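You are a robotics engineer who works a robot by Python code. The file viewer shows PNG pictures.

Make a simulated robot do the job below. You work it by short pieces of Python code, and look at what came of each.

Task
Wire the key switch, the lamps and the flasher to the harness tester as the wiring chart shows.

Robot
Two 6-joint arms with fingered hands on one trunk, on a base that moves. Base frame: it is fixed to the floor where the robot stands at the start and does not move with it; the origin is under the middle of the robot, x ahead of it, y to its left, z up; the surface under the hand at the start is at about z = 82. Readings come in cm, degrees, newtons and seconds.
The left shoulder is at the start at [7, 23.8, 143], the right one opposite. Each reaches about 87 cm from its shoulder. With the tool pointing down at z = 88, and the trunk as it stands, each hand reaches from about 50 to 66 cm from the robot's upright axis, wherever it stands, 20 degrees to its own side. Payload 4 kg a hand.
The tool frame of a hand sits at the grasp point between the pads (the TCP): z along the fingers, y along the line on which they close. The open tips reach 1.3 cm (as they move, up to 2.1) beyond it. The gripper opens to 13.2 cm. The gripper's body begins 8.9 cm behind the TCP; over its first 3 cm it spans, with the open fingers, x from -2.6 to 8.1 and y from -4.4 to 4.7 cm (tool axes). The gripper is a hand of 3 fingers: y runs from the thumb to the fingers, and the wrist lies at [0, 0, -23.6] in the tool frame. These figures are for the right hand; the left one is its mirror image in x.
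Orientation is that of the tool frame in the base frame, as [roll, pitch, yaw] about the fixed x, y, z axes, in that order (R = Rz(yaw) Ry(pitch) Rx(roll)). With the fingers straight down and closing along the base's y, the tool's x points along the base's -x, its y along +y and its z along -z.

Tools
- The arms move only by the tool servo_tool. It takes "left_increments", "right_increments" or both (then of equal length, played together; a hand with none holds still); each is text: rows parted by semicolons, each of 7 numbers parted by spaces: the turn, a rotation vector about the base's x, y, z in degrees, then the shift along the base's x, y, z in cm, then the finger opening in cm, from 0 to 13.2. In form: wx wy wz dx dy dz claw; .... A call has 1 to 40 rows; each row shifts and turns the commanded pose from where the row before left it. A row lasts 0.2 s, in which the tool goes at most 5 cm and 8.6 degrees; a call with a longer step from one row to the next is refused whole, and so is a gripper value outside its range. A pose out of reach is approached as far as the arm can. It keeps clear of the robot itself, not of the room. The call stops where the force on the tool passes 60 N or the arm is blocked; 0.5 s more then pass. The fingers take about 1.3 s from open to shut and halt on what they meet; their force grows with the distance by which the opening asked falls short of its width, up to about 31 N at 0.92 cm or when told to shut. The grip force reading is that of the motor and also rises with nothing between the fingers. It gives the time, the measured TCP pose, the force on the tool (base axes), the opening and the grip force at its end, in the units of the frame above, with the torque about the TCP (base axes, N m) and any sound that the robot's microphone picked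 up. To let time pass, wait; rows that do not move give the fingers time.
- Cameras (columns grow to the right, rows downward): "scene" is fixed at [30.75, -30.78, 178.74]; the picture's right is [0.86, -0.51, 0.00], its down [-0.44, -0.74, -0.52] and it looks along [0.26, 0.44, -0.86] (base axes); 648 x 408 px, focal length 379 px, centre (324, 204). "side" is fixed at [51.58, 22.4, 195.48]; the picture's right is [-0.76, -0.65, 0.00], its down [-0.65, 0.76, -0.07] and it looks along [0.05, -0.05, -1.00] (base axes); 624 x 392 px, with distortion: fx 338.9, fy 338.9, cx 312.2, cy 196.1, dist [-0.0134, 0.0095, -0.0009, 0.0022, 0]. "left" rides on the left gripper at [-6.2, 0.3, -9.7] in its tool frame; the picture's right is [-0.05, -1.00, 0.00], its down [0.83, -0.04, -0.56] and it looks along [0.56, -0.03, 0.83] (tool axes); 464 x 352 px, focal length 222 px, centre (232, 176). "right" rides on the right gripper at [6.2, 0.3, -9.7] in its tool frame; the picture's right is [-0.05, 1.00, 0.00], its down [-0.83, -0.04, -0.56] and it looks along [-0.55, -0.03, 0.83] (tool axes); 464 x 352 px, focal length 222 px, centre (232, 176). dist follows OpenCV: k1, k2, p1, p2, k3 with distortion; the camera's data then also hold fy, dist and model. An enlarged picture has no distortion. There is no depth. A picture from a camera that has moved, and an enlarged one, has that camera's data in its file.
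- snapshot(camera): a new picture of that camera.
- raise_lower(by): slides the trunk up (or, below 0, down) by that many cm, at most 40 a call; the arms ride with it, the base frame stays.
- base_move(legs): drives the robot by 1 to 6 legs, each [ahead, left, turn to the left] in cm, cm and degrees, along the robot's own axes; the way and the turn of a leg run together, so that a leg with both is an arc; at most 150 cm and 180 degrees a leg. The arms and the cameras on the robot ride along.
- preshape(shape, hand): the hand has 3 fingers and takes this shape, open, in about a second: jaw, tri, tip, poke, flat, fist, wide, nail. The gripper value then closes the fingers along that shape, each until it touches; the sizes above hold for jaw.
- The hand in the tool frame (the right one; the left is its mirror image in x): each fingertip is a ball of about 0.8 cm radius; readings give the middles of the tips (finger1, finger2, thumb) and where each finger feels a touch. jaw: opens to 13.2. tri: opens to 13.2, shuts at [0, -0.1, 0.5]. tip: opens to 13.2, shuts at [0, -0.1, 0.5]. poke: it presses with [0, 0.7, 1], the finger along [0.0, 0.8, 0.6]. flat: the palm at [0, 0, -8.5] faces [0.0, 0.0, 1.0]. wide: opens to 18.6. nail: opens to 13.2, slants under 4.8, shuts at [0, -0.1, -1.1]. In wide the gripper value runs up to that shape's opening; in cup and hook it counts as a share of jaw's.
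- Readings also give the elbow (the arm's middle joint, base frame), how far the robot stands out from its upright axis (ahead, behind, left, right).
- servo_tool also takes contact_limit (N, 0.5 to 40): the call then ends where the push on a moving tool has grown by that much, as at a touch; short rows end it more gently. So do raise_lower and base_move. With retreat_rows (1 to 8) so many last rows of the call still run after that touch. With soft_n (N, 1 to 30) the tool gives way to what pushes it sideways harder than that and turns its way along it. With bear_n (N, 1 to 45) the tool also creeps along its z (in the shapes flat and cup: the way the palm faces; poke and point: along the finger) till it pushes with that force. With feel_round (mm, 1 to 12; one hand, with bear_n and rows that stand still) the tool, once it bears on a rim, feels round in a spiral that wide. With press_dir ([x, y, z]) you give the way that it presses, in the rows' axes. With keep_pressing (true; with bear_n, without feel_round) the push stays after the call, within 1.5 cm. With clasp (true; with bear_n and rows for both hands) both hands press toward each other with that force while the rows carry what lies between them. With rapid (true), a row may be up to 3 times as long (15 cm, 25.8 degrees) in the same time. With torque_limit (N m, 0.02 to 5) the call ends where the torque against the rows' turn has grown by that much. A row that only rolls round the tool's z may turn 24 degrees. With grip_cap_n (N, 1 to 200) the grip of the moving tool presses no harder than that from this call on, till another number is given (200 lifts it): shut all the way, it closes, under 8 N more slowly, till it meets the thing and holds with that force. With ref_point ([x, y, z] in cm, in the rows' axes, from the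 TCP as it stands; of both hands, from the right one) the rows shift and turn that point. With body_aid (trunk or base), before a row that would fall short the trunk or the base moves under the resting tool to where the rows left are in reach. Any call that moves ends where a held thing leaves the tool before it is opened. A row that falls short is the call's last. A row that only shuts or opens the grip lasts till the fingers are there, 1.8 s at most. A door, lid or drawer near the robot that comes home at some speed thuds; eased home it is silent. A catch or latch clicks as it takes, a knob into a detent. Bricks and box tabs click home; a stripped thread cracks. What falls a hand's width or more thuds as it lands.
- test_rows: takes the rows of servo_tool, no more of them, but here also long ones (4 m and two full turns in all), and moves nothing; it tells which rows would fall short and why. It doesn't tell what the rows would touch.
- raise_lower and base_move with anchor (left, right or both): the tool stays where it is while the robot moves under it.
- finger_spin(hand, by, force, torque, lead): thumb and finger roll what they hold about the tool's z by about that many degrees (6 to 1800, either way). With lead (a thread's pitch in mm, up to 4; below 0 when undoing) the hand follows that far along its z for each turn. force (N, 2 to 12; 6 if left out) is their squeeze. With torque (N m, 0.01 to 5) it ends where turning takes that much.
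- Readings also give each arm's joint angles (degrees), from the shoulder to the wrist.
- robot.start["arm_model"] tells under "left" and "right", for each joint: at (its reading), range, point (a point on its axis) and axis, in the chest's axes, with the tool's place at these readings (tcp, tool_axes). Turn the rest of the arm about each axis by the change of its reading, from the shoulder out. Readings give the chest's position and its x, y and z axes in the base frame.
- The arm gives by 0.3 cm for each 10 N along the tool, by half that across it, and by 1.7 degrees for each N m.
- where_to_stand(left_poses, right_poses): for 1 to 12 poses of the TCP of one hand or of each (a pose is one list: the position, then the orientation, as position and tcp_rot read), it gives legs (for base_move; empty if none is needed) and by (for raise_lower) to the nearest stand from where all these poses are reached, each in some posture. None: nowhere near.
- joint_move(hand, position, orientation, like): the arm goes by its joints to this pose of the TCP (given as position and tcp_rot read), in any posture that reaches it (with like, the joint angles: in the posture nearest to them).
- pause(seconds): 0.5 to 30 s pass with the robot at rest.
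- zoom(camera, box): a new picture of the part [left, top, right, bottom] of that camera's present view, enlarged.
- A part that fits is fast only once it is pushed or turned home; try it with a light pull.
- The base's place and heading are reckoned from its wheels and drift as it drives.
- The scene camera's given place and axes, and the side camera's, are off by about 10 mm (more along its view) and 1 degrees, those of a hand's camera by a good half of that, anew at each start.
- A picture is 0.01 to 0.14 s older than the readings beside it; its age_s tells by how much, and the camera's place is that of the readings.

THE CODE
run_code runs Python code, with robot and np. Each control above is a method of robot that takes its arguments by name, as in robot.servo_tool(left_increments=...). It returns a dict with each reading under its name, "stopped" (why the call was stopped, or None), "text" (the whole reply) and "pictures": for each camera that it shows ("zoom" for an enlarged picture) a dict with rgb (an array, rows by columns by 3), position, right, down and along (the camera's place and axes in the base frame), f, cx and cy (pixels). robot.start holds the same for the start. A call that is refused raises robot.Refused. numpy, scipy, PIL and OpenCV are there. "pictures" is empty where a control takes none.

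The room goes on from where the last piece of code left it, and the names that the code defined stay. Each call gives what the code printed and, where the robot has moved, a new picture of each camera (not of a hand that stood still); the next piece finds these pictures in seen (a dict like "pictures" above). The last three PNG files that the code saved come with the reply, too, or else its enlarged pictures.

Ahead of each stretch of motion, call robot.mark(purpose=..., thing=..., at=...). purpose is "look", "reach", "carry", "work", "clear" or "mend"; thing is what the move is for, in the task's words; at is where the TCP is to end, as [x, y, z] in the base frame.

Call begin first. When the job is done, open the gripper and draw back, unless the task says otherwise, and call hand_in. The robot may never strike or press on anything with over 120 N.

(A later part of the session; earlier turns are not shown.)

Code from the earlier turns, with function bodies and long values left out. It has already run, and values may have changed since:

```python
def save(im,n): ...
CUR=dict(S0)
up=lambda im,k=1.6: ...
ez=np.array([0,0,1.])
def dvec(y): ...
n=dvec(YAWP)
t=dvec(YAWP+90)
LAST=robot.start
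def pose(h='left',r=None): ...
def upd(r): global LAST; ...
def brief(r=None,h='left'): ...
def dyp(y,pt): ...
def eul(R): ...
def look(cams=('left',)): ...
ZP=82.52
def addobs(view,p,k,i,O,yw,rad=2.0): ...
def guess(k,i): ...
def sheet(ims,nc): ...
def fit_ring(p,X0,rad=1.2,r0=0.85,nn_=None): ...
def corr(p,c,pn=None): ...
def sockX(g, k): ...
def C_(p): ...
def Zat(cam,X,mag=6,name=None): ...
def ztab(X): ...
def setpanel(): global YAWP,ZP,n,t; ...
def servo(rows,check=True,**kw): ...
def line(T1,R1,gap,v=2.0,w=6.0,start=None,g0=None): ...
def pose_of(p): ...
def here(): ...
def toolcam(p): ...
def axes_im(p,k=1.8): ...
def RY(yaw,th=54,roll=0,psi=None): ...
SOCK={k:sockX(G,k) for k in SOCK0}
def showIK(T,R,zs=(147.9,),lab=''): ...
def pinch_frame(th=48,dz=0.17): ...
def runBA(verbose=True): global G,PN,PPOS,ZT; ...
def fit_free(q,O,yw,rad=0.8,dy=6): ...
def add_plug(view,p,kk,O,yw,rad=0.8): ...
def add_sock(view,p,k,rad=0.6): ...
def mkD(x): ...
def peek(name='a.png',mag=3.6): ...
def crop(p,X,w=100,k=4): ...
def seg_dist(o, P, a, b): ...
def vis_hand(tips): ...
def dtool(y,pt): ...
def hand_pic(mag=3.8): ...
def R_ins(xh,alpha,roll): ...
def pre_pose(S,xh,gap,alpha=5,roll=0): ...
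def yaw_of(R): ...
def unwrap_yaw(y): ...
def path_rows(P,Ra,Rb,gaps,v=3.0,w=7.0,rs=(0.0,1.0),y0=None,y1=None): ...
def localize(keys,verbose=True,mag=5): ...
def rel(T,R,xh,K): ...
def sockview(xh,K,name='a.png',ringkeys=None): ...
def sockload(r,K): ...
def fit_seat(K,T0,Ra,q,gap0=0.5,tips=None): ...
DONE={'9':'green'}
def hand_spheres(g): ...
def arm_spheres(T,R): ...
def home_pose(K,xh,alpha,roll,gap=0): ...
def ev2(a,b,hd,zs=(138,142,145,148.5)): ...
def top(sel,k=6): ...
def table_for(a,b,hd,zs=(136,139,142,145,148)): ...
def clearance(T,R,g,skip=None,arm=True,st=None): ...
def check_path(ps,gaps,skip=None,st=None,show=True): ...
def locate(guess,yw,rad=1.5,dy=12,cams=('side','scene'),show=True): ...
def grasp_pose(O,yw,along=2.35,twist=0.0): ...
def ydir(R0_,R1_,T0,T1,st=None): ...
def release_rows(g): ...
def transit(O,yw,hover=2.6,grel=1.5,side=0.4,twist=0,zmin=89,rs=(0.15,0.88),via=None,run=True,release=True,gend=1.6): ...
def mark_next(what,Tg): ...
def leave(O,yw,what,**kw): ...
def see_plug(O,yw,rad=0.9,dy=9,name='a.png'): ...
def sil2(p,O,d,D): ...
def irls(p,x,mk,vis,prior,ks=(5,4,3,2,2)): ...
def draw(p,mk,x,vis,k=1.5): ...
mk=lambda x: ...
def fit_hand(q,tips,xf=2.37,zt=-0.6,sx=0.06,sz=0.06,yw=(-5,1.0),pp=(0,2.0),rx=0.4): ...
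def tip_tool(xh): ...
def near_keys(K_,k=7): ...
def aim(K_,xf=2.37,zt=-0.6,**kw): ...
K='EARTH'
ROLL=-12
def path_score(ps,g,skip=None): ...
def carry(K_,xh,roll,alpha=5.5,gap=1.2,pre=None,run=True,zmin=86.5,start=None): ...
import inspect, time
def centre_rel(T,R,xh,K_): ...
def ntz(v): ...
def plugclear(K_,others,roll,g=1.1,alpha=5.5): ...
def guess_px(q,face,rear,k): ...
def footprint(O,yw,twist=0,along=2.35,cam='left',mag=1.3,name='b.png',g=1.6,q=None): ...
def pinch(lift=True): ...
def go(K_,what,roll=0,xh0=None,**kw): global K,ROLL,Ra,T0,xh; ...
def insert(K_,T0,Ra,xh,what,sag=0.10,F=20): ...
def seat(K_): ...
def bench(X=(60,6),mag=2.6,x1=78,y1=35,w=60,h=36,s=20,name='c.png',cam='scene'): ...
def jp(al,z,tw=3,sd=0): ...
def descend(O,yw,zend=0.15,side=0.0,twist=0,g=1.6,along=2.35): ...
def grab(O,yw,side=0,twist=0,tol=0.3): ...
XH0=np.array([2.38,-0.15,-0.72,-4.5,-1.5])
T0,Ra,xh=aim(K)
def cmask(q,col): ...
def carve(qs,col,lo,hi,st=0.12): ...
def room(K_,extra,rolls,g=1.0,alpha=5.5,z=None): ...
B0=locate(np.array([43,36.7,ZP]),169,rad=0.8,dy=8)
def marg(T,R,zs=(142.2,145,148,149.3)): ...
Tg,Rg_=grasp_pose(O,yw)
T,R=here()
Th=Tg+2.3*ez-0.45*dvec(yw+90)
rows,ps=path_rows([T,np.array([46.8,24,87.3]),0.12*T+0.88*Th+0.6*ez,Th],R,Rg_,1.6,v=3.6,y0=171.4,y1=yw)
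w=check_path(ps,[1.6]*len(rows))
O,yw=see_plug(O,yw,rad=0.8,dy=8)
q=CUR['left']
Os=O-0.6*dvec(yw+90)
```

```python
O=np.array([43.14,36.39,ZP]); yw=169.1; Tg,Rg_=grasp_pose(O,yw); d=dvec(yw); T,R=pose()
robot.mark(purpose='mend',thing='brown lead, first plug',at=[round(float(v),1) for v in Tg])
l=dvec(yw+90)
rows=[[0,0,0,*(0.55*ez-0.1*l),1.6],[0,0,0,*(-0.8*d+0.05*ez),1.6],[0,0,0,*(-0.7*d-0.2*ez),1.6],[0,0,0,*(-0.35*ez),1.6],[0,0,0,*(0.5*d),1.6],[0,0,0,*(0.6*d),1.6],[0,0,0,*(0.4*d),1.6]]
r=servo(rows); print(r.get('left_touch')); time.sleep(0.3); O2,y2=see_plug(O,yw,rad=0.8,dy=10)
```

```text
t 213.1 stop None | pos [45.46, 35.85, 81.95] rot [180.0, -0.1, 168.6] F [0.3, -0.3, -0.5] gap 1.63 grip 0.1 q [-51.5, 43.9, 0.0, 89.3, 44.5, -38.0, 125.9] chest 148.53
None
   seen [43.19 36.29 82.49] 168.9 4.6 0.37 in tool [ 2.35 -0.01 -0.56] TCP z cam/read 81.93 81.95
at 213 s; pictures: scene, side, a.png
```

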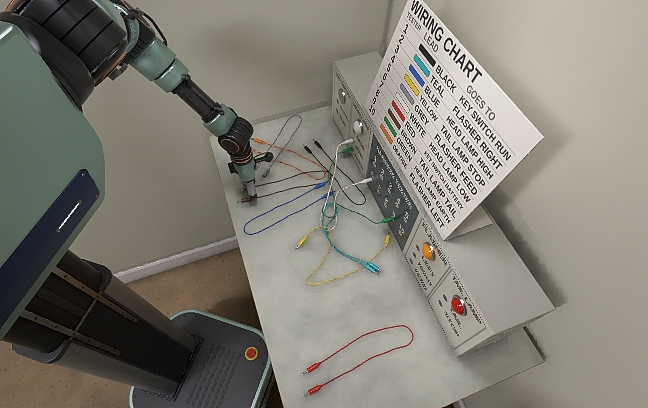

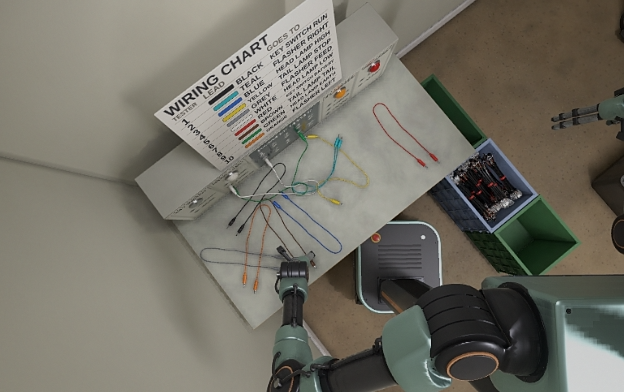

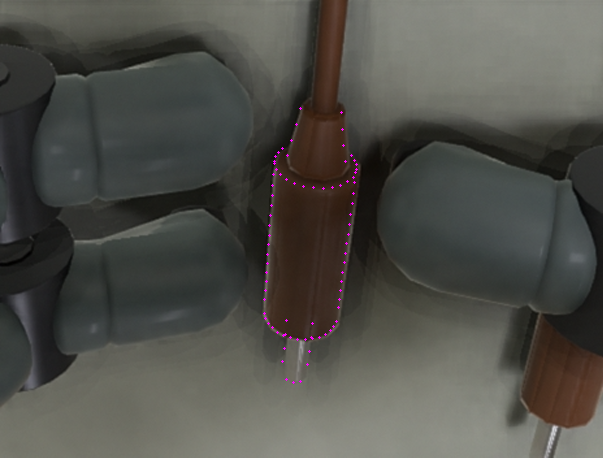

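```python
def pinch(dx=np.zeros(3),pre=0.0):
    r=servo([[0,0,0,dx[0],dx[1],-pre,1.6]]+[[0,0,0,0,0,0,1.6]]*2,bear_n=3); tc=r.get('left_touch') or []
    good=[x for x in tc if x is not None and x[2]>-0.45 and abs(x[1])<2.1]
    if len(good)<2 or len(good)<sum(x is not None for x in tc): print('   NOT ON THE BENCH',tc); return False
    return shut()
def shut():
    r=servo([[0,0,0,0,0,0.28,1.6],[0,0,0,0,0,0,0],[0,0,0,0,0,0,0],[0,0,0,0,0,0.5,0],[0,0,0,0,0,0.8,0],[0,0,0,0,0,0.8,0]],grip_cap_n=28); print('   tips',r['left_fingertips'])
    q=hand_pic(); save(up(q['rgb'],1.3),'a.png')
    tc=r.get('left_touch'); return bool(tc) and sum(x is not None for x in tc)==3 and r['left_gripper_force']>3
def grab(O,yw,side=0,twist=0,tol=0.3):
    rows,Tg=descend(O,yw,side=side,twist=twist); r=servo(rows)
    O2,y2=see_plug(O,yw,rad=0.8,dy=12); T,R=pose_of(CUR['left']); c=R.T@(O2-2.35*dvec(y2)-T)
    if abs(c[0])>tol or abs(c[1])>0.45 or r['left_force'][2]>3.5: print('   OFF',c); return False
    return pinch(R[:,0]*c[0] if abs(c[0])>0.08 else np.zeros(3))
print(pinch(pre=0.12))
```

```text
t 214.2 stop None | pos [45.6, 35.98, 81.63] rot [180.0, -0.1, 168.6] F [1.0, -0.4, 4.1] gap 1.61 grip 0.1 q [-51.0, 43.4, 0.0, 88.7, 44.6, -38.1, 125.2] chest 148.54
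    ['left_touch: [[-1.24, 1.55, -0.24], [1.15, 1.59, -0.39], [0.35, -3.9, -0.91]]']
   NOT ON THE BENCH [[-1.24, 1.55, -0.24], [1.15, 1.59, -0.39], [0.35, -3.9, -0.91]]
False
at 214 s; pictures: scene, side
```

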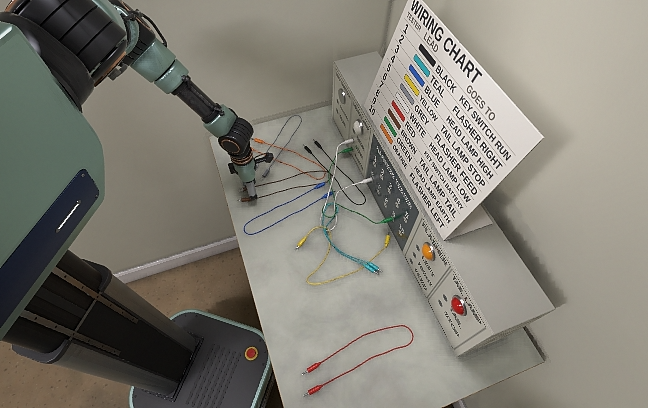

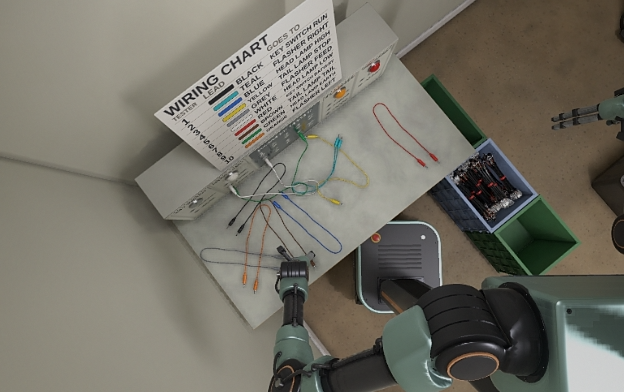

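```python
print(shut())
```

```text
t 216.4 stop None | pos [45.51, 35.98, 83.91] rot [180.0, 0.0, 168.6] F [0.1, -0.3, 0.1] gap 0.2 grip 27.8 q [-55.9, 48.6, 0.0, 94.2, 44.3, -37.0, 132.0] chest 148.53
    ['left_touch: [[-1.01, 0.23, -0.68], [1.01, 0.4, -0.91], [0.15, -0.51, -0.77]]']
   tips [[-1.19, 0.82, -1.09], [1.2, 0.86, -1.09], [0.06, -1.12, -1.2]]
True
at 216 s; pictures: scene, left, side, a.png
```

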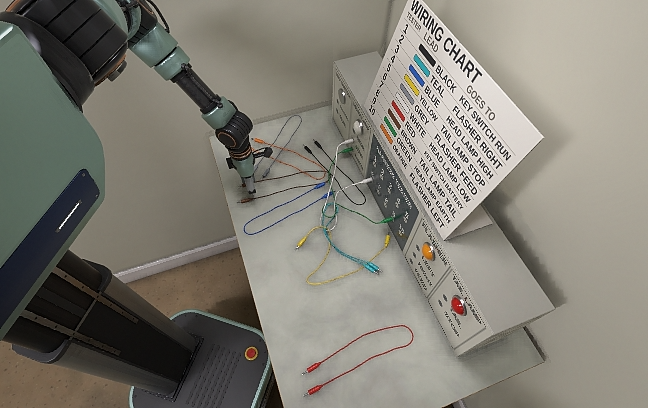

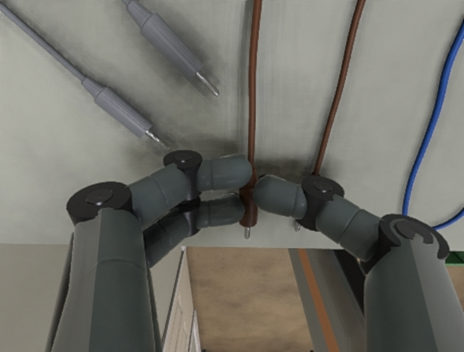

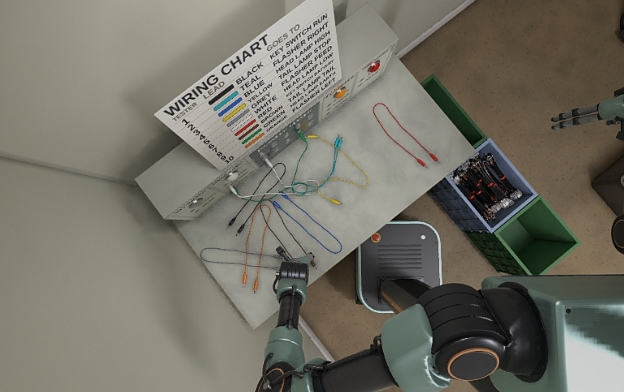

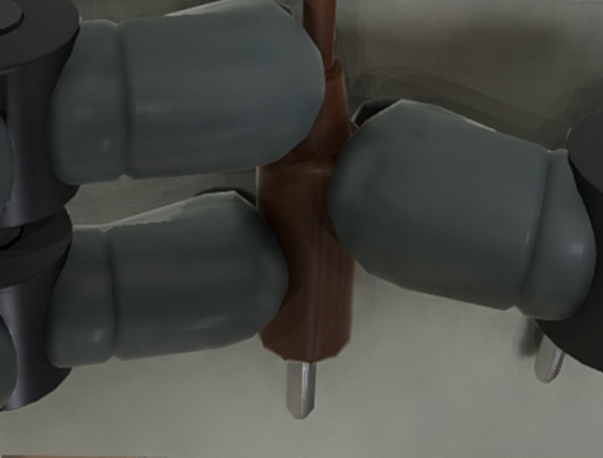

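```python
def plan_via(K_,roll,via,rs=(0.1,0.85),xh0=None,v=3.8,w=7.5,back=5.5,lift=1.2,lat=0):
    xh0=XH0 if xh0 is None else xh0; Tp,Rp=pre_pose(SOCK[K_],xh0,1.2,5.5,roll); T,R=here(); y0,y1=ydir(R,Rp,T,Tp)
    P=[T]+[np.array(p,float) for p in via]+[Tp-back*n+lift*ez+lat*t,Tp-2.0*n+0.2*lift*ez+0.15*lat*t,Tp]
    rows,ps=path_rows(P,R,Rp,0,v=v,w=w,rs=rs,y0=y0,y1=y1); wv=check_path(ps,[0.4]*len(rows)); return rows,ps,wv
def run_plan(K_,roll,rows,wv,what):
    global K,ROLL,T0,Ra,xh
    assert wv['ik']>0 and wv['jump']<28 and min(wv['panel'],wv['lamp'],wv['plugs'],wv['wall'],wv['chart'])>-0.1, wv
    K,ROLL=K_,roll; robot.mark(purpose='carry',thing=what,at=[round(float(v),1) for v in pre_pose(SOCK[K],XH0,1.2,5.5,roll)[0]])
    for i in range(0,len(rows),40):
        r=servo(rows[i:i+40])
        if r['stopped']: return
    time.sleep(0.8); T0,Ra,xh=aim(K)
for via in ([(41.5,30,87),(41,17,93),(47,3,98),(57,-4,98),(62,2,94)],[(42.5,29,88),(43,17,94),(49,4,99),(58,-3,98),(62.5,3,93.5)]):
    for rs in ((0.1,0.85),(0.3,0.88)):
        rows,ps,wv=plan_via('8',-8,via,rs,lat=-1.5)
        print([marg(*p_,(148.5,))[0] for p_ in ps[::2]])
```

```text
path 32 rows {'panel': 3.1, 'chart': 3.6, 'wall': 7.7, 'table': 2.6, 'lamp': 8.6, 'plugs': 0.5, 'ik': 8.7, 'jump': 10}
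[11, 9, 11, 17, 22, 20, 20, 16, 14, 14, 16, 18, 21, 29, 40, 49, 42]
   path 35 rows {'panel': 3.1, 'chart': 3.6, 'wall': 7.7, 'table': 2.6, 'lamp': 7.7, 'plugs': 0.5, 'ik': 8.7, 'jump': 10}
[11, 9, 11, 18, 20, 20, 14, 11, 10, 11, 13, 15, 17, 21, 28, 36, 46, 45]
   path 32 rows {'panel': 3.1, 'chart': 3.6, 'wall': 7.5, 'table': 2.6, 'lamp': 8.5, 'plugs': 0.5, 'ik': 9.0, 'jump': 10}
[11, 10, 11, 17, 22, 20, 20, 16, 13, 13, 15, 18, 22, 30, 40, 49, 42]
   path 35 rows {'panel': 3.1, 'chart': 3.6, 'wall': 7.5, 'table': 2.6, 'lamp': 7.6, 'plugs': 0.5, 'ik': 9.0, 'jump': 10}
[11, 10, 11, 19, 20, 21, 14, 10, 9, 10, 12, 15, 18, 22, 29, 36, 46, 45]
at 216 s; pictures: none, as the robot has not moved
```

```python
rows,ps,wv=plan_via('8',-8,[(41.5,30,87),(41,17,93),(47,3,98),(57,-4,98),(62,2,94)],(0.1,0.85),lat=-1.5)
run_plan('8',-8,rows,wv,'brown lead, plug to tester socket 8'); bench(X=(58,14),mag=2.4,y1=42,h=40)
```

```text
path 32 rows {'panel': 3.1, 'chart': 3.6, 'wall': 7.7, 'table': 2.6, 'lamp': 8.6, 'plugs': 0.5, 'ik': 8.7, 'jump': 10}
t 223.3 stop None | pos [69.01, 9.09, 87.08] rot [172.5, -6.2, -14.2] F [-0.3, -0.2, -0.6] gap 0.17 grip 28.1 q [4.0, 32.1, 0.0, 66.2, 38.7, -65.5, -71.3] chest 148.33
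    ['left_touch: [[-0.94, 0.26, -0.64], [0.98, 0.45, -0.77], [0.12, -0.61, -0.64]]']
rings ['8', '7'] corr [ 0.01  0.02  0.02  0.01  0.07 -0.06] res 0.2
   in hand [ 2.38 -0.13 -0.65 -4.07 -1.08] (22, {0: 0.1, 1: -0.6, 2: 0.5, 3: 0.2, 4: 0.2, 6: 0.7, 7: -0.3}) tip rel [-1.35  0.07 -0.04]
at 226 s; pictures: scene, left, side, a.png, c.png
```

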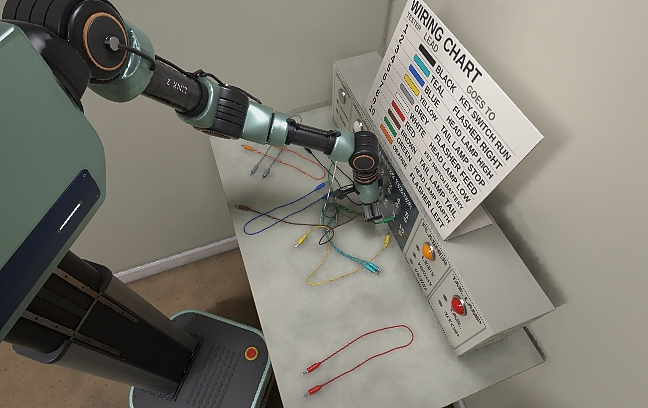

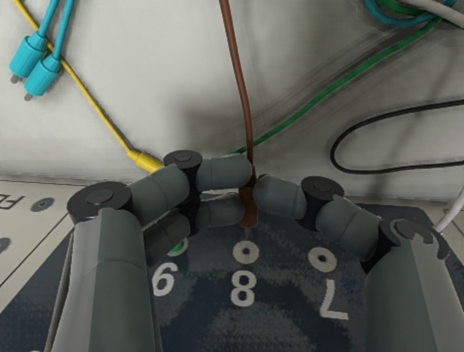

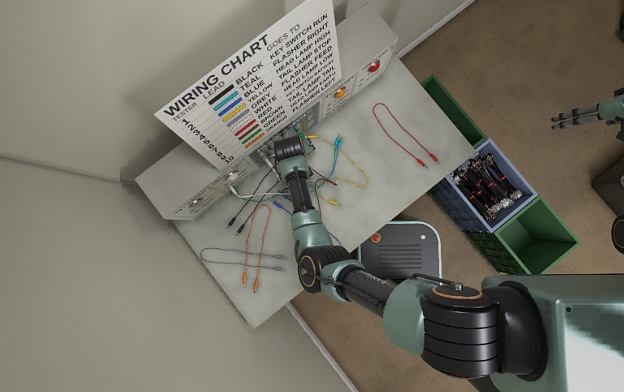

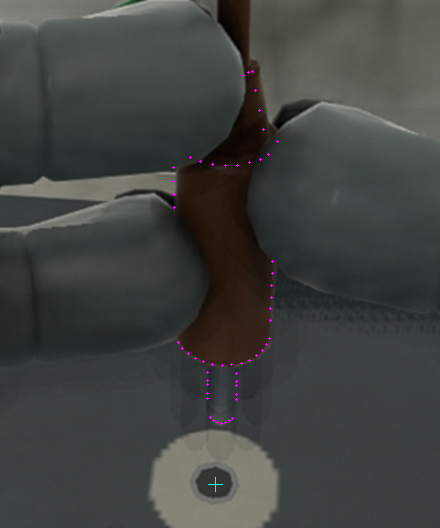

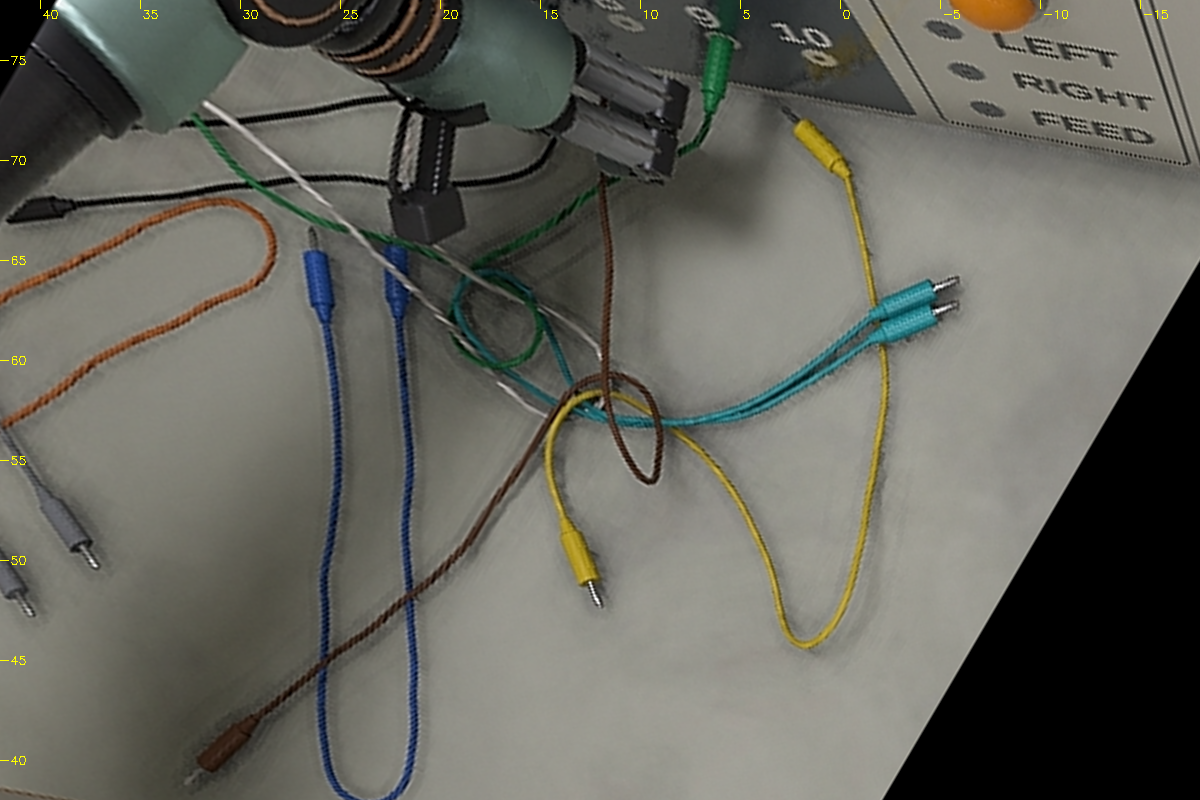

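```python
ok=insert(K,T0,Ra,xh,'brown lead, plug into tester socket 8',sag=0.22,F=22); print(ok)
if ok: DONE[K]='brown'
look(('scene','side')); a=Zat('scene',np.array([56,13,83]),5); save(up(a['rgb'],1.8),'a.png'); b=Zat('side',np.array([56,11,83]),6); save(up(b['rgb'],1.8),'b.png')
```

```text
tip [-1.35  0.07 -0.04] centre [-5.12  0.04 -0.47] lateral after entry [0.   0.03 0.65]
t 227.1 stop None | pos [70.77, 8.78, 86.93] rot [172.7, -6.0, -14.0] F [-2.8, 1.5, -0.6] gap 0.15 grip 27.8 q [8.6, 31.5, 0.0, 60.1, 38.3, -65.2, -74.3] chest 148.33
    ['left_touch: [[-0.89, 0.26, -0.58], [0.98, 0.38, -0.77], [0.15, -0.51, -0.66]]']
   load n,t,z [-3.   1.  -0.6]  moment at socket n,t,z [-0.02  0.04 -0.03]
   depth 0.43 moved t,z 0.01 -0.15
t 229.3 stop None | pos [71.5, 8.65, 87.26] rot [172.8, -5.3, -14.0] F [-19.4, 4.3, 0.1] gap 0.03 grip 27.9 q [11.7, 31.3, 0.0, 56.2, 38.3, -65.8, -76.1] chest 148.44
    ['left_touch: [[-0.9, 0.33, -0.57], [1.05, 0.41, -0.52], [0.22, -0.47, -0.6]]']
   load n,t,z [-19.9   0.8   0.1]  moment at socket n,t,z [ 0.    0.16 -0.01]
   depth 1.17 moved t,z 0.01 0.18
False
at 230 s; pictures: scene, left, side, a.png, b.png
```

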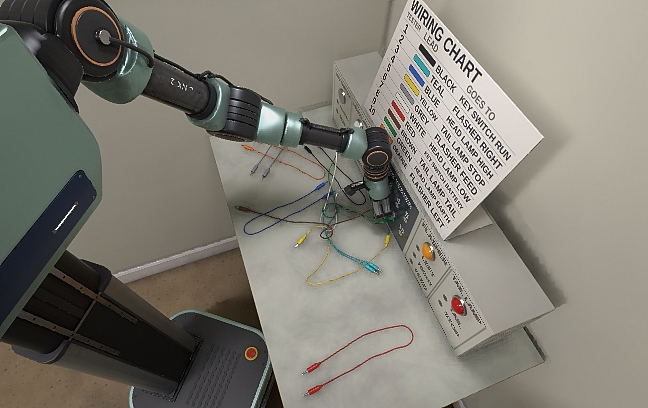

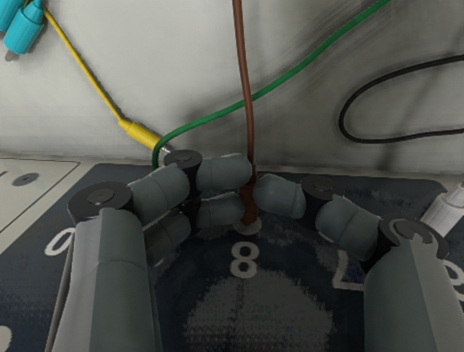

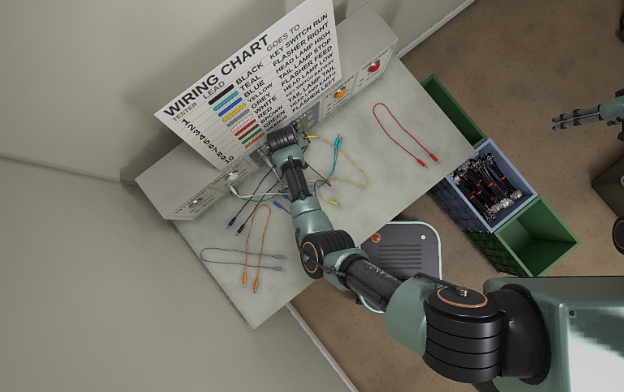

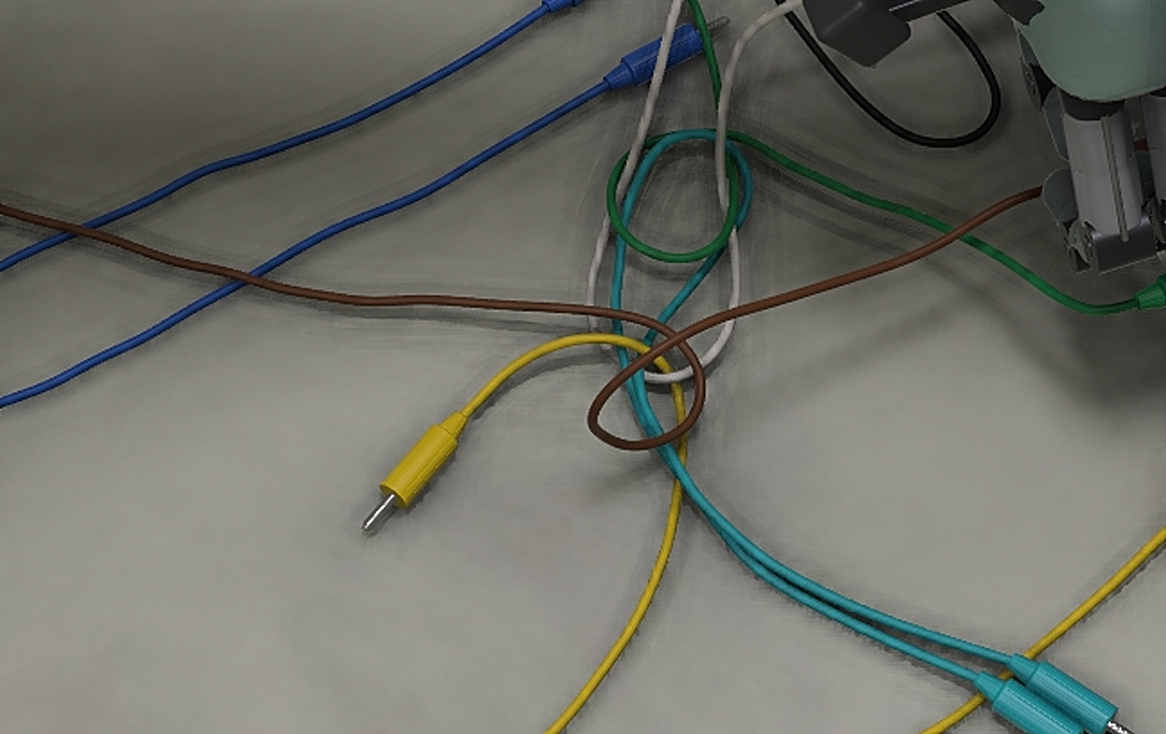

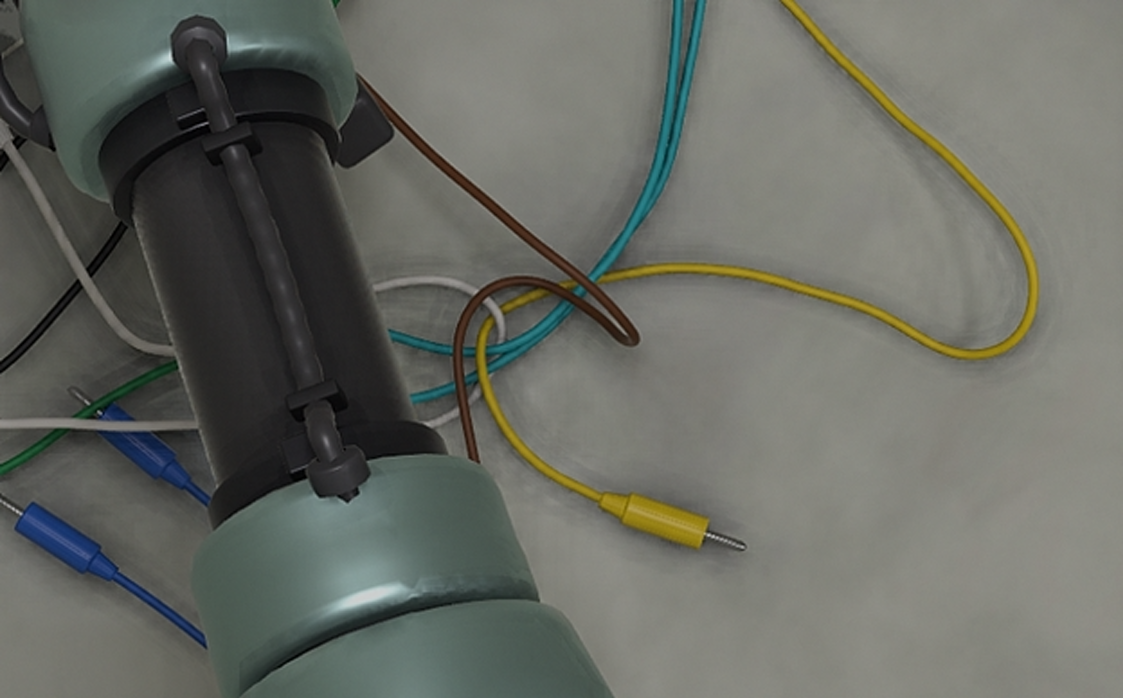

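```python
def moments(K_):
    T,R=pose(); F=np.array(LAST['left_force']); M=np.array(LAST['left_torque'])-np.cross((SOCK[K_]-T)/100,F); return M@t,M[2]
def nudge(K_,F=22):
    mt,mz=moments(K_); lat=np.array([0,np.clip(-1.3*mz,-.15,.15),np.clip(1.8*mt+0.03,-.15,.35)]); P1=pose()[0]; print('   nudge',lat)
    r=servo([[0,0,0,*ntz(lat*f),0] for f in (0.5,0.5,0,0,0)],bear_n=F,press_dir=n.tolist()); sockload(r,K_); d=pose()[0]-P1; print('   moved',round(d@n,2),round(d@t,2),round(d[2],2))
    return 'snap' in r['text']
ok=nudge(K); print(ok)
if ok: DONE[K]='brown'
```

```text
nudge [0.   0.01 0.31]
t 231.0 stop None | pos [71.84, 8.55, 87.37] rot [172.6, -5.0, -13.9] F [-21.0, 4.4, -2.1] gap 0.0 grip 28.1 q [12.8, 31.3, 0.0, 55.0, 38.3, -66.1, -76.6] chest 148.44
    ['left_touch: [[-0.88, 0.28, -0.56], [1.01, 0.4, -0.54], [0.17, -0.43, -0.68]]', 'heard: snap']
   load n,t,z [-21.4   0.6  -2.1]  moment at socket n,t,z [-0.01  0.08  0.07]
   moved 0.35 -0.04 0.11
True
at 231 s; pictures: scene, left, side
```

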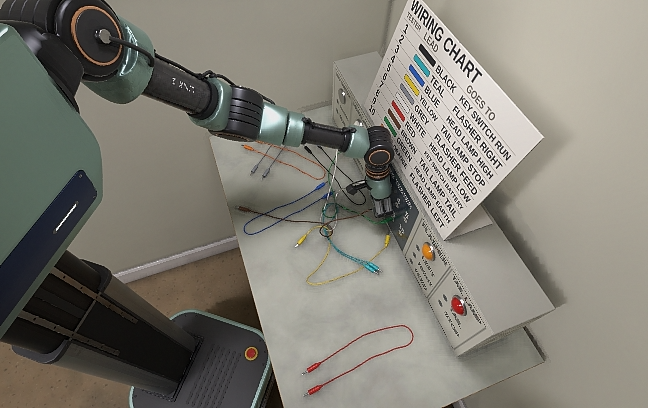

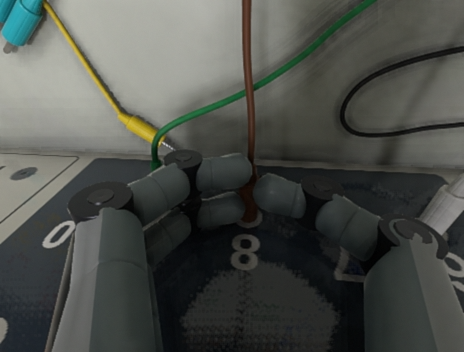

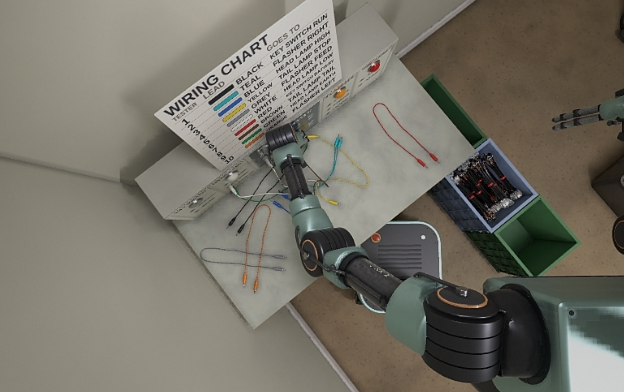

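```python
O,yw=locate(np.array([48.8,12.5,ZP]),200,rad=1.0,dy=12,show=False)
T,R=grasp_pose(O,yw); print(marg(T,R),marg(T+2.6*ez,R),marg(T+8*ez,R))
kw=dict(hover=2.6,side=0,grel=1.2,via=[(60,12,92),(50.5,15,90),(49.6,14.0,86.5)],rs=(0.15,0.8))
leave(O,yw,'yellow lead, first plug',**kw); time.sleep(0.5)
O,yw=see_plug(O,yw,rad=0.6,dy=8)
```

```text
locate side [48.84 12.39 82.49] 202.5 6.5 0.36
   locate scene [48.86 12.37 82.49] 203.1 6.8 0.33
[6, 10, 12, 14] [3, 7, 10, 11] [-5, 0, 4, 5]
   path 34 rows {'panel': 0.8, 'chart': 1.4, 'wall': 17.1, 'table': 2.6, 'lamp': 11.9, 'plugs': 0.7, 'ik': 2.8, 'jump': 10}
   path 34 rows {'panel': 0.8, 'chart': 1.4, 'wall': 17.1, 'table': 2.6, 'lamp': 11.9, 'plugs': 0.7, 'ik': 2.8, 'jump': 10}
t 238.9 stop None | pos [51.17, 13.1, 84.51] rot [179.6, -1.1, -157.6] F [0.8, 0.9, -0.6] gap 1.6 grip 0.1 q [-19.4, 24.5, 0.0, 92.8, 24.9, -73.9, 161.4] chest 148.56
   seen [48.89 12.26 82.49] 202.5 6.6 0.35 in tool [2.49 0.18 2.03] TCP z cam/read 84.48 84.51
at 239 s; pictures: scene, left, side, a.png
```

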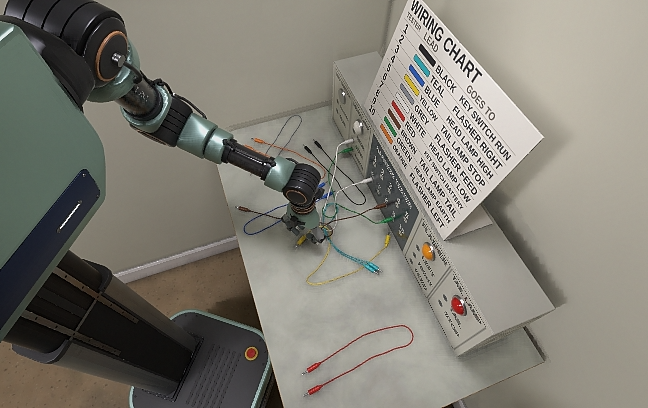

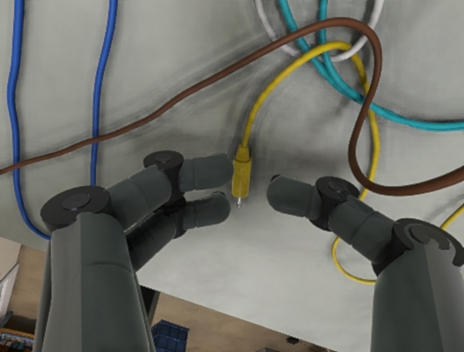

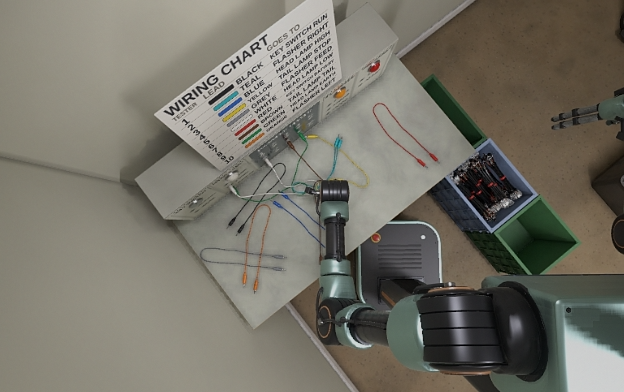

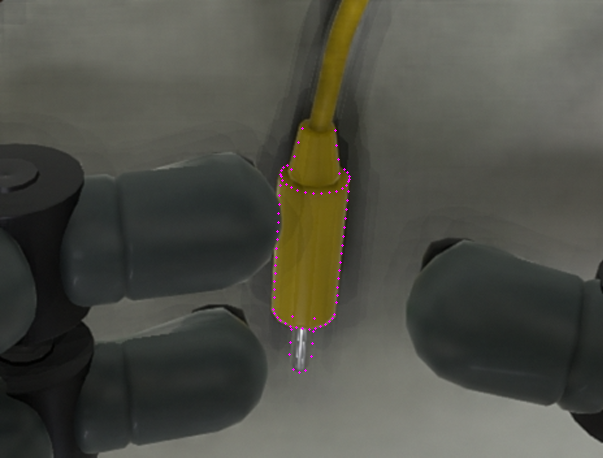

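```python
print(grab(O,yw))
```

```text
t 240.1 stop None | pos [50.95, 13.43, 81.93] rot [-179.8, -0.1, -157.3] F [-0.3, -0.2, -0.1] gap 1.6 grip 0.0 q [-18.9, 22.1, 0.0, 88.1, 22.5, -69.0, 159.8] chest 148.56
   seen [48.81 12.4  82.49] 201.7 6.9 0.57 in tool [ 2.36 -0.16 -0.51] TCP z cam/read 81.98 81.93
t 240.9 stop None | pos [51.01, 13.33, 81.64] rot [-179.9, -0.1, -157.3] F [-0.5, -0.2, 1.0] gap 1.61 grip 0.0 q [-18.6, 21.8, 0.0, 87.3, 22.3, -68.7, 159.6] chest 148.56
    ['left_touch: [-, [1.21, 1.59, -0.37], -]']
   NOT ON THE BENCH [None, [1.21, 1.59, -0.37], None]
False
at 241 s; pictures: scene, left, side, a.png
```

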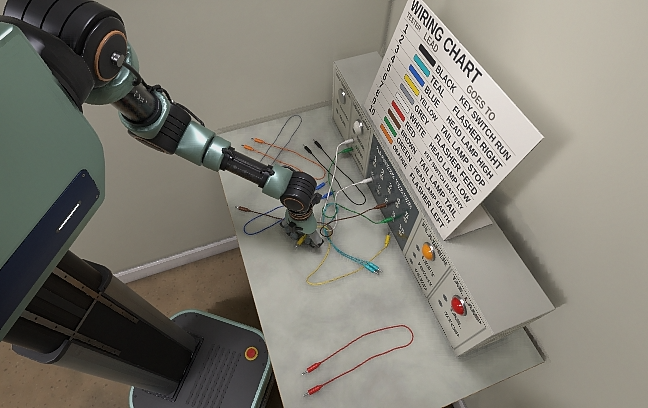

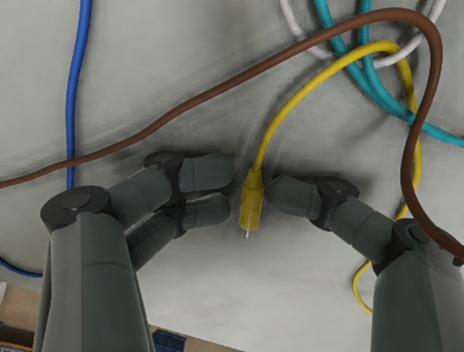

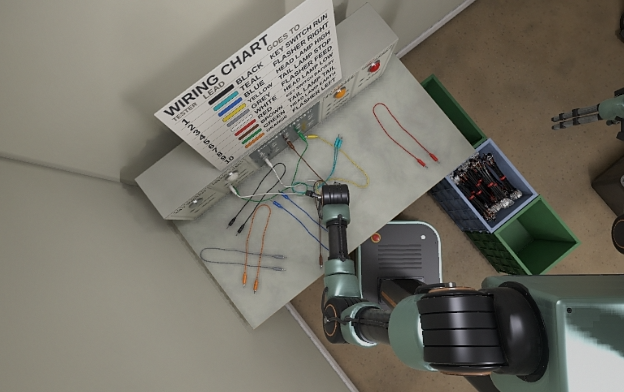

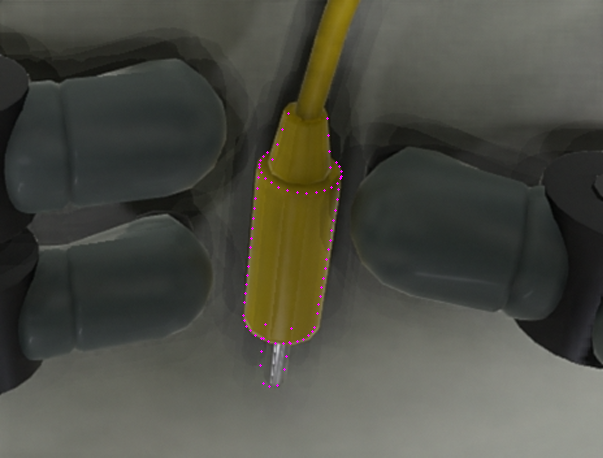

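```python
def shut():
    rise=float(np.clip(0.10+0.055*LAST['left_force'][2],0.1,0.3))
    r=servo([[0,0,0,0,0,rise,1.6],[0,0,0,0,0,0,0],[0,0,0,0,0,0,0],[0,0,0,0,0,0.5,0],[0,0,0,0,0,0.8,0],[0,0,0,0,0,0.8,0]],grip_cap_n=28); print('   tips',r['left_fingertips'])
    q=hand_pic(); save(up(q['rgb'],1.3),'a.png')
    tc=r.get('left_touch'); return bool(tc) and sum(x is not None for x in tc)==3 and r['left_gripper_force']>3
def pinch(dx=np.zeros(3),pre=0.0):
    pre=float(np.clip(0.5*(pose_of(CUR['left'])[0][2]+LAST['left_position'][2])-81.78,0,0.25))
    r=servo([[0,0,0,dx[0],dx[1],-pre,1.6]]+[[0,0,0,0,0,0,1.6]]*2,bear_n=3); tc=r.get('left_touch') or []
    good=[x for x in tc if x is not None and x[2]>-0.45 and abs(x[1])<2.1]
    if len(good)<1 or (len(good)<2 and len(good)<sum(x is not None for x in tc)): print('   NOT ON THE BENCH',tc); return False
    return shut()
print(shut())
via=[(48,10.5,85),(46,5,86),(48.5,-1,87),(56,-3,89.5),(62,0.5,93.5)]
rows,ps,wv=plan_via('4',0,via,(0.05,0.8),lat=-1.0,lift=0,back=4.5); print([marg(*p_,(148.5,))[0] for p_ in ps[::2]])
```

```text
t 242.7 stop None | pos [50.77, 13.49, 84.07] rot [-179.8, 0.0, -157.4] F [0.3, 0.4, 0.3] gap 0.26 grip 27.7 q [-20.6, 24.0, 0.0, 93.2, 23.6, -72.0, 162.0] chest 148.56
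    ['left_touch: [[-0.9, 0.19, -0.68], [1.11, 0.47, -0.87], [0.1, -0.52, -0.77]]']
   tips [[-1.2, 0.73, -1.09], [1.21, 0.95, -1.04], [0.0, -1.17, -1.23]]
True
   path 35 rows {'panel': 3.2, 'chart': 4.0, 'wall': 22.3, 'table': 2.6, 'lamp': 7.7, 'plugs': 5.9, 'ik': 10.4, 'jump': 8}
[11, 11, 26, 34, 31, 29, 27, 26, 26, 26, 27, 27, 27, 28, 27, 27, 28, 31]
at 243 s; pictures: scene, left, side, a.png
```

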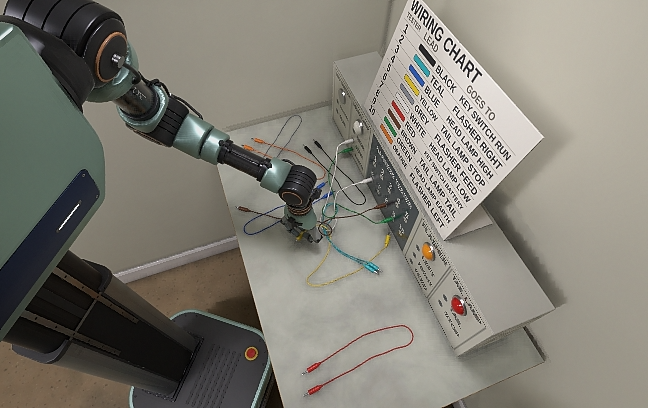

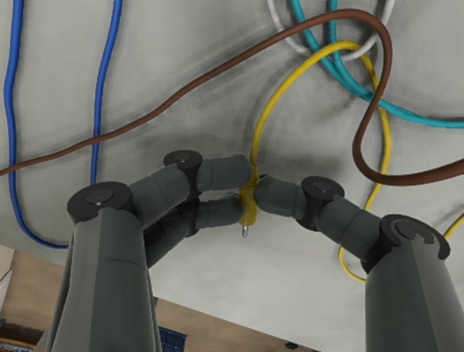

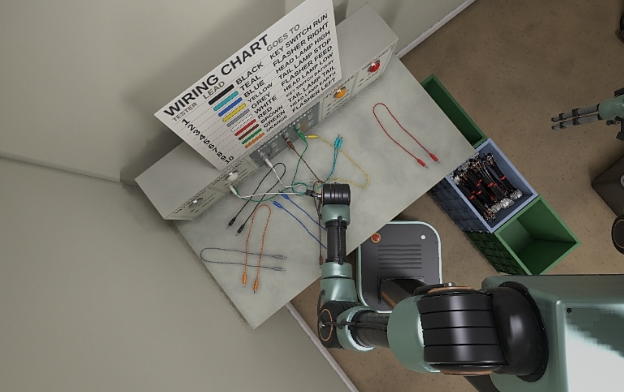

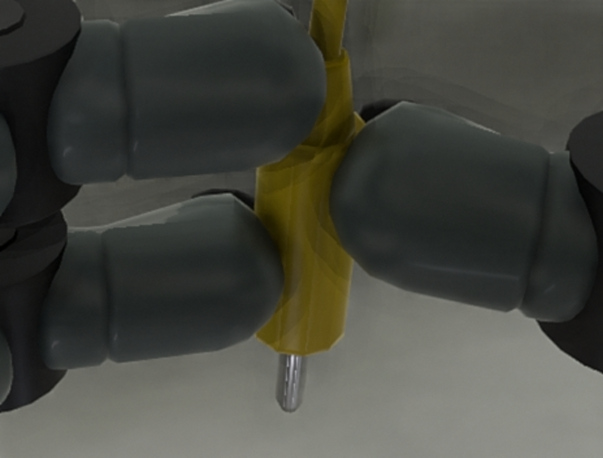

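```python
run_plan('4',0,rows,wv,'yellow lead, plug to tester socket 4'); bench(X=(58,8),mag=2.4,y1=37,h=40)
```

```text
t 250.3 stop None | pos [68.45, 4.53, 93.59] rot [-179.6, -5.3, -14.9] F [-0.3, 1.1, -0.7] gap 0.25 grip 27.7 q [8.6, 28.0, 0.0, 78.3, 24.8, -83.6, -62.1] chest 148.61
    ['left_touch: [[-0.83, 0.22, -0.66], [0.98, 0.39, -0.8], [0.12, -0.53, -0.83]]']
rings ['4', '5', '3', '7'] corr [-0.02  0.03  0.   -0.07  0.01 -0.14] res 0.3
   in hand [ 2.37 -0.12 -0.58 -4.05  0.4 ] (21, {0: -0.3, 1: -0.3, 2: 0.2, 3: 0.1, 4: 0.0, 6: -0.1, 7: -0.6}) tip rel [-1.06 -0.01 -0.47]
at 251 s; pictures: scene, left, side, a.png, c.png
```

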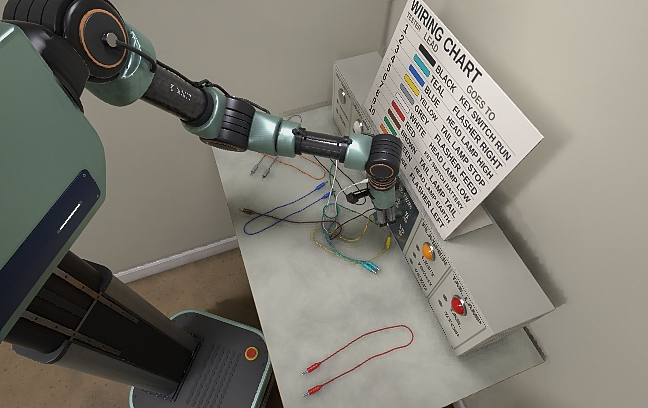

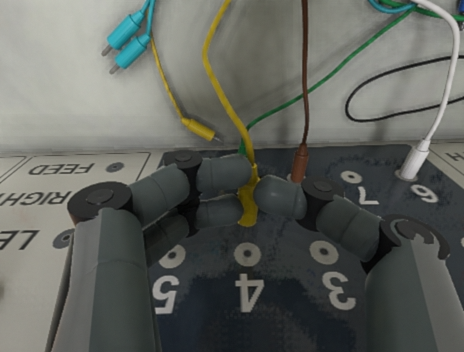

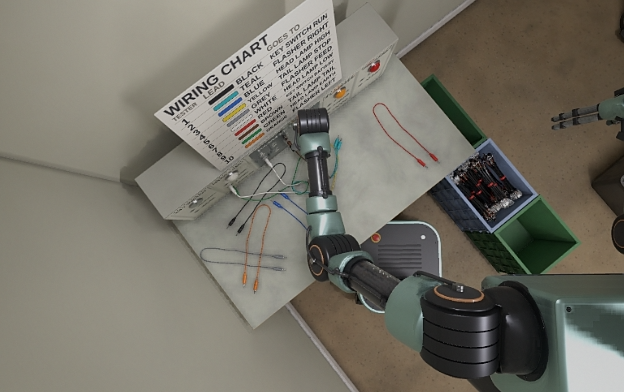

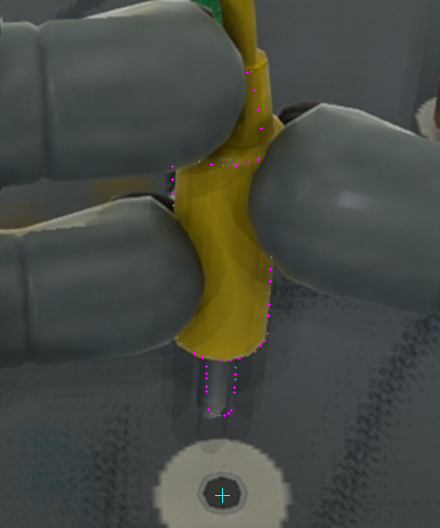

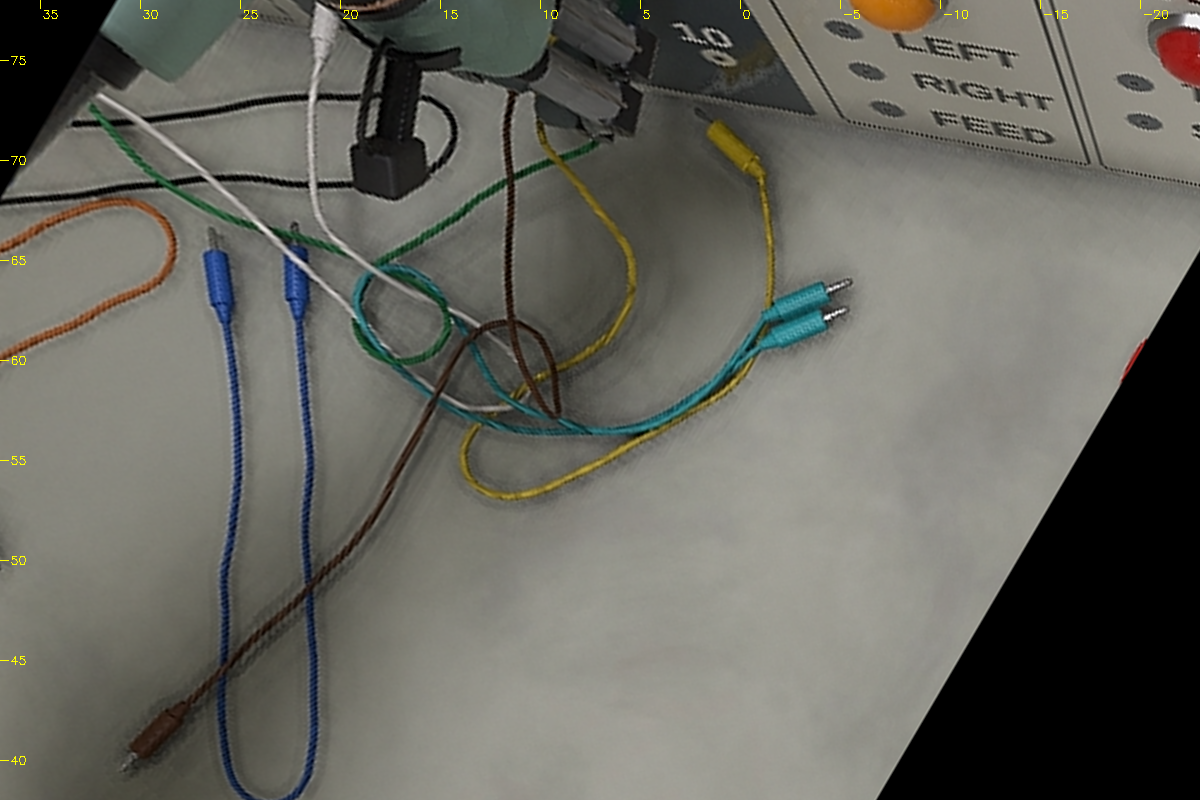

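```python
T0,Ra,xh=aim(K,xf=2.3,zt=-0.66)
ok=insert(K,T0,Ra,xh,'yellow lead, plug into tester socket 4',sag=0.36,F=22); print(ok)
if not ok and LAST['left_force'][0]<-12: ok=nudge(K); print(ok)
if ok: DONE[K]='yellow'
```

```text
rings ['4', '5', '3', '7'] corr [-0.02  0.03  0.   -0.07  0.01 -0.14] res 0.3
   in hand [ 2.3  -0.1  -0.66 -4.73  0.05] (22, {0: -0.2, 1: -0.0, 2: 0.1, 3: 0.1, 4: -0.3, 6: 0.5, 7: -0.4}) tip rel [-1.14 -0.01 -0.4 ]
   tip [-1.14 -0.01 -0.4 ] centre [-4.83 -0.02 -0.74] lateral after entry [0.   0.01 0.7 ]
t 252.8 stop stopped in row 3 (left hand): the force on the tool changed by as much as was asked; the commanded pose now lies on the row's line, as far along as the tool got | pos [69.9, 4.33, 94.05] rot [-179.6, -5.3, -14.9] F [0.0, 0.0, -1.2] gap 0.24 grip 28.0 q [11.0, 28.2, 0.0, 75.7, 24.9, -83.6, -63.3] chest 148.61
    ['left_touch: [[-0.95, 0.19, -0.67], [1.01, 0.41, -0.8], [0.13, -0.48, -0.79]]', "stopped in row 3 (left hand): the force on the tool changed by as much as was asked; the commanded pose now lies on the row's line, as far along as the tool got"]
   load n,t,z [ 0.   0.  -1.2]  moment at socket n,t,z [-0.   -0.02  0.01]
   depth 0.33 moved t,z 0.06 0.46
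t 254.9 stop None | pos [71.19, 4.03, 94.31] rot [-179.6, -4.7, -14.7] F [-12.3, 2.2, -2.7] gap 0.01 grip 28.0 q [14.6, 28.2, 0.0, 71.1, 24.9, -83.6, -65.3] chest 148.53
    ['left_touch: [[-0.95, 0.18, -0.62], [0.92, 0.45, -0.51], [0.25, -0.44, -0.58]]', 'heard: snap']
   load n,t,z [-12.5  -0.   -2.7]  moment at socket n,t,z [0.02 0.05 0.08]
   depth 1.65 moved t,z -0.0 0.72
True
at 255 s; pictures: scene, left, side, a.png
```

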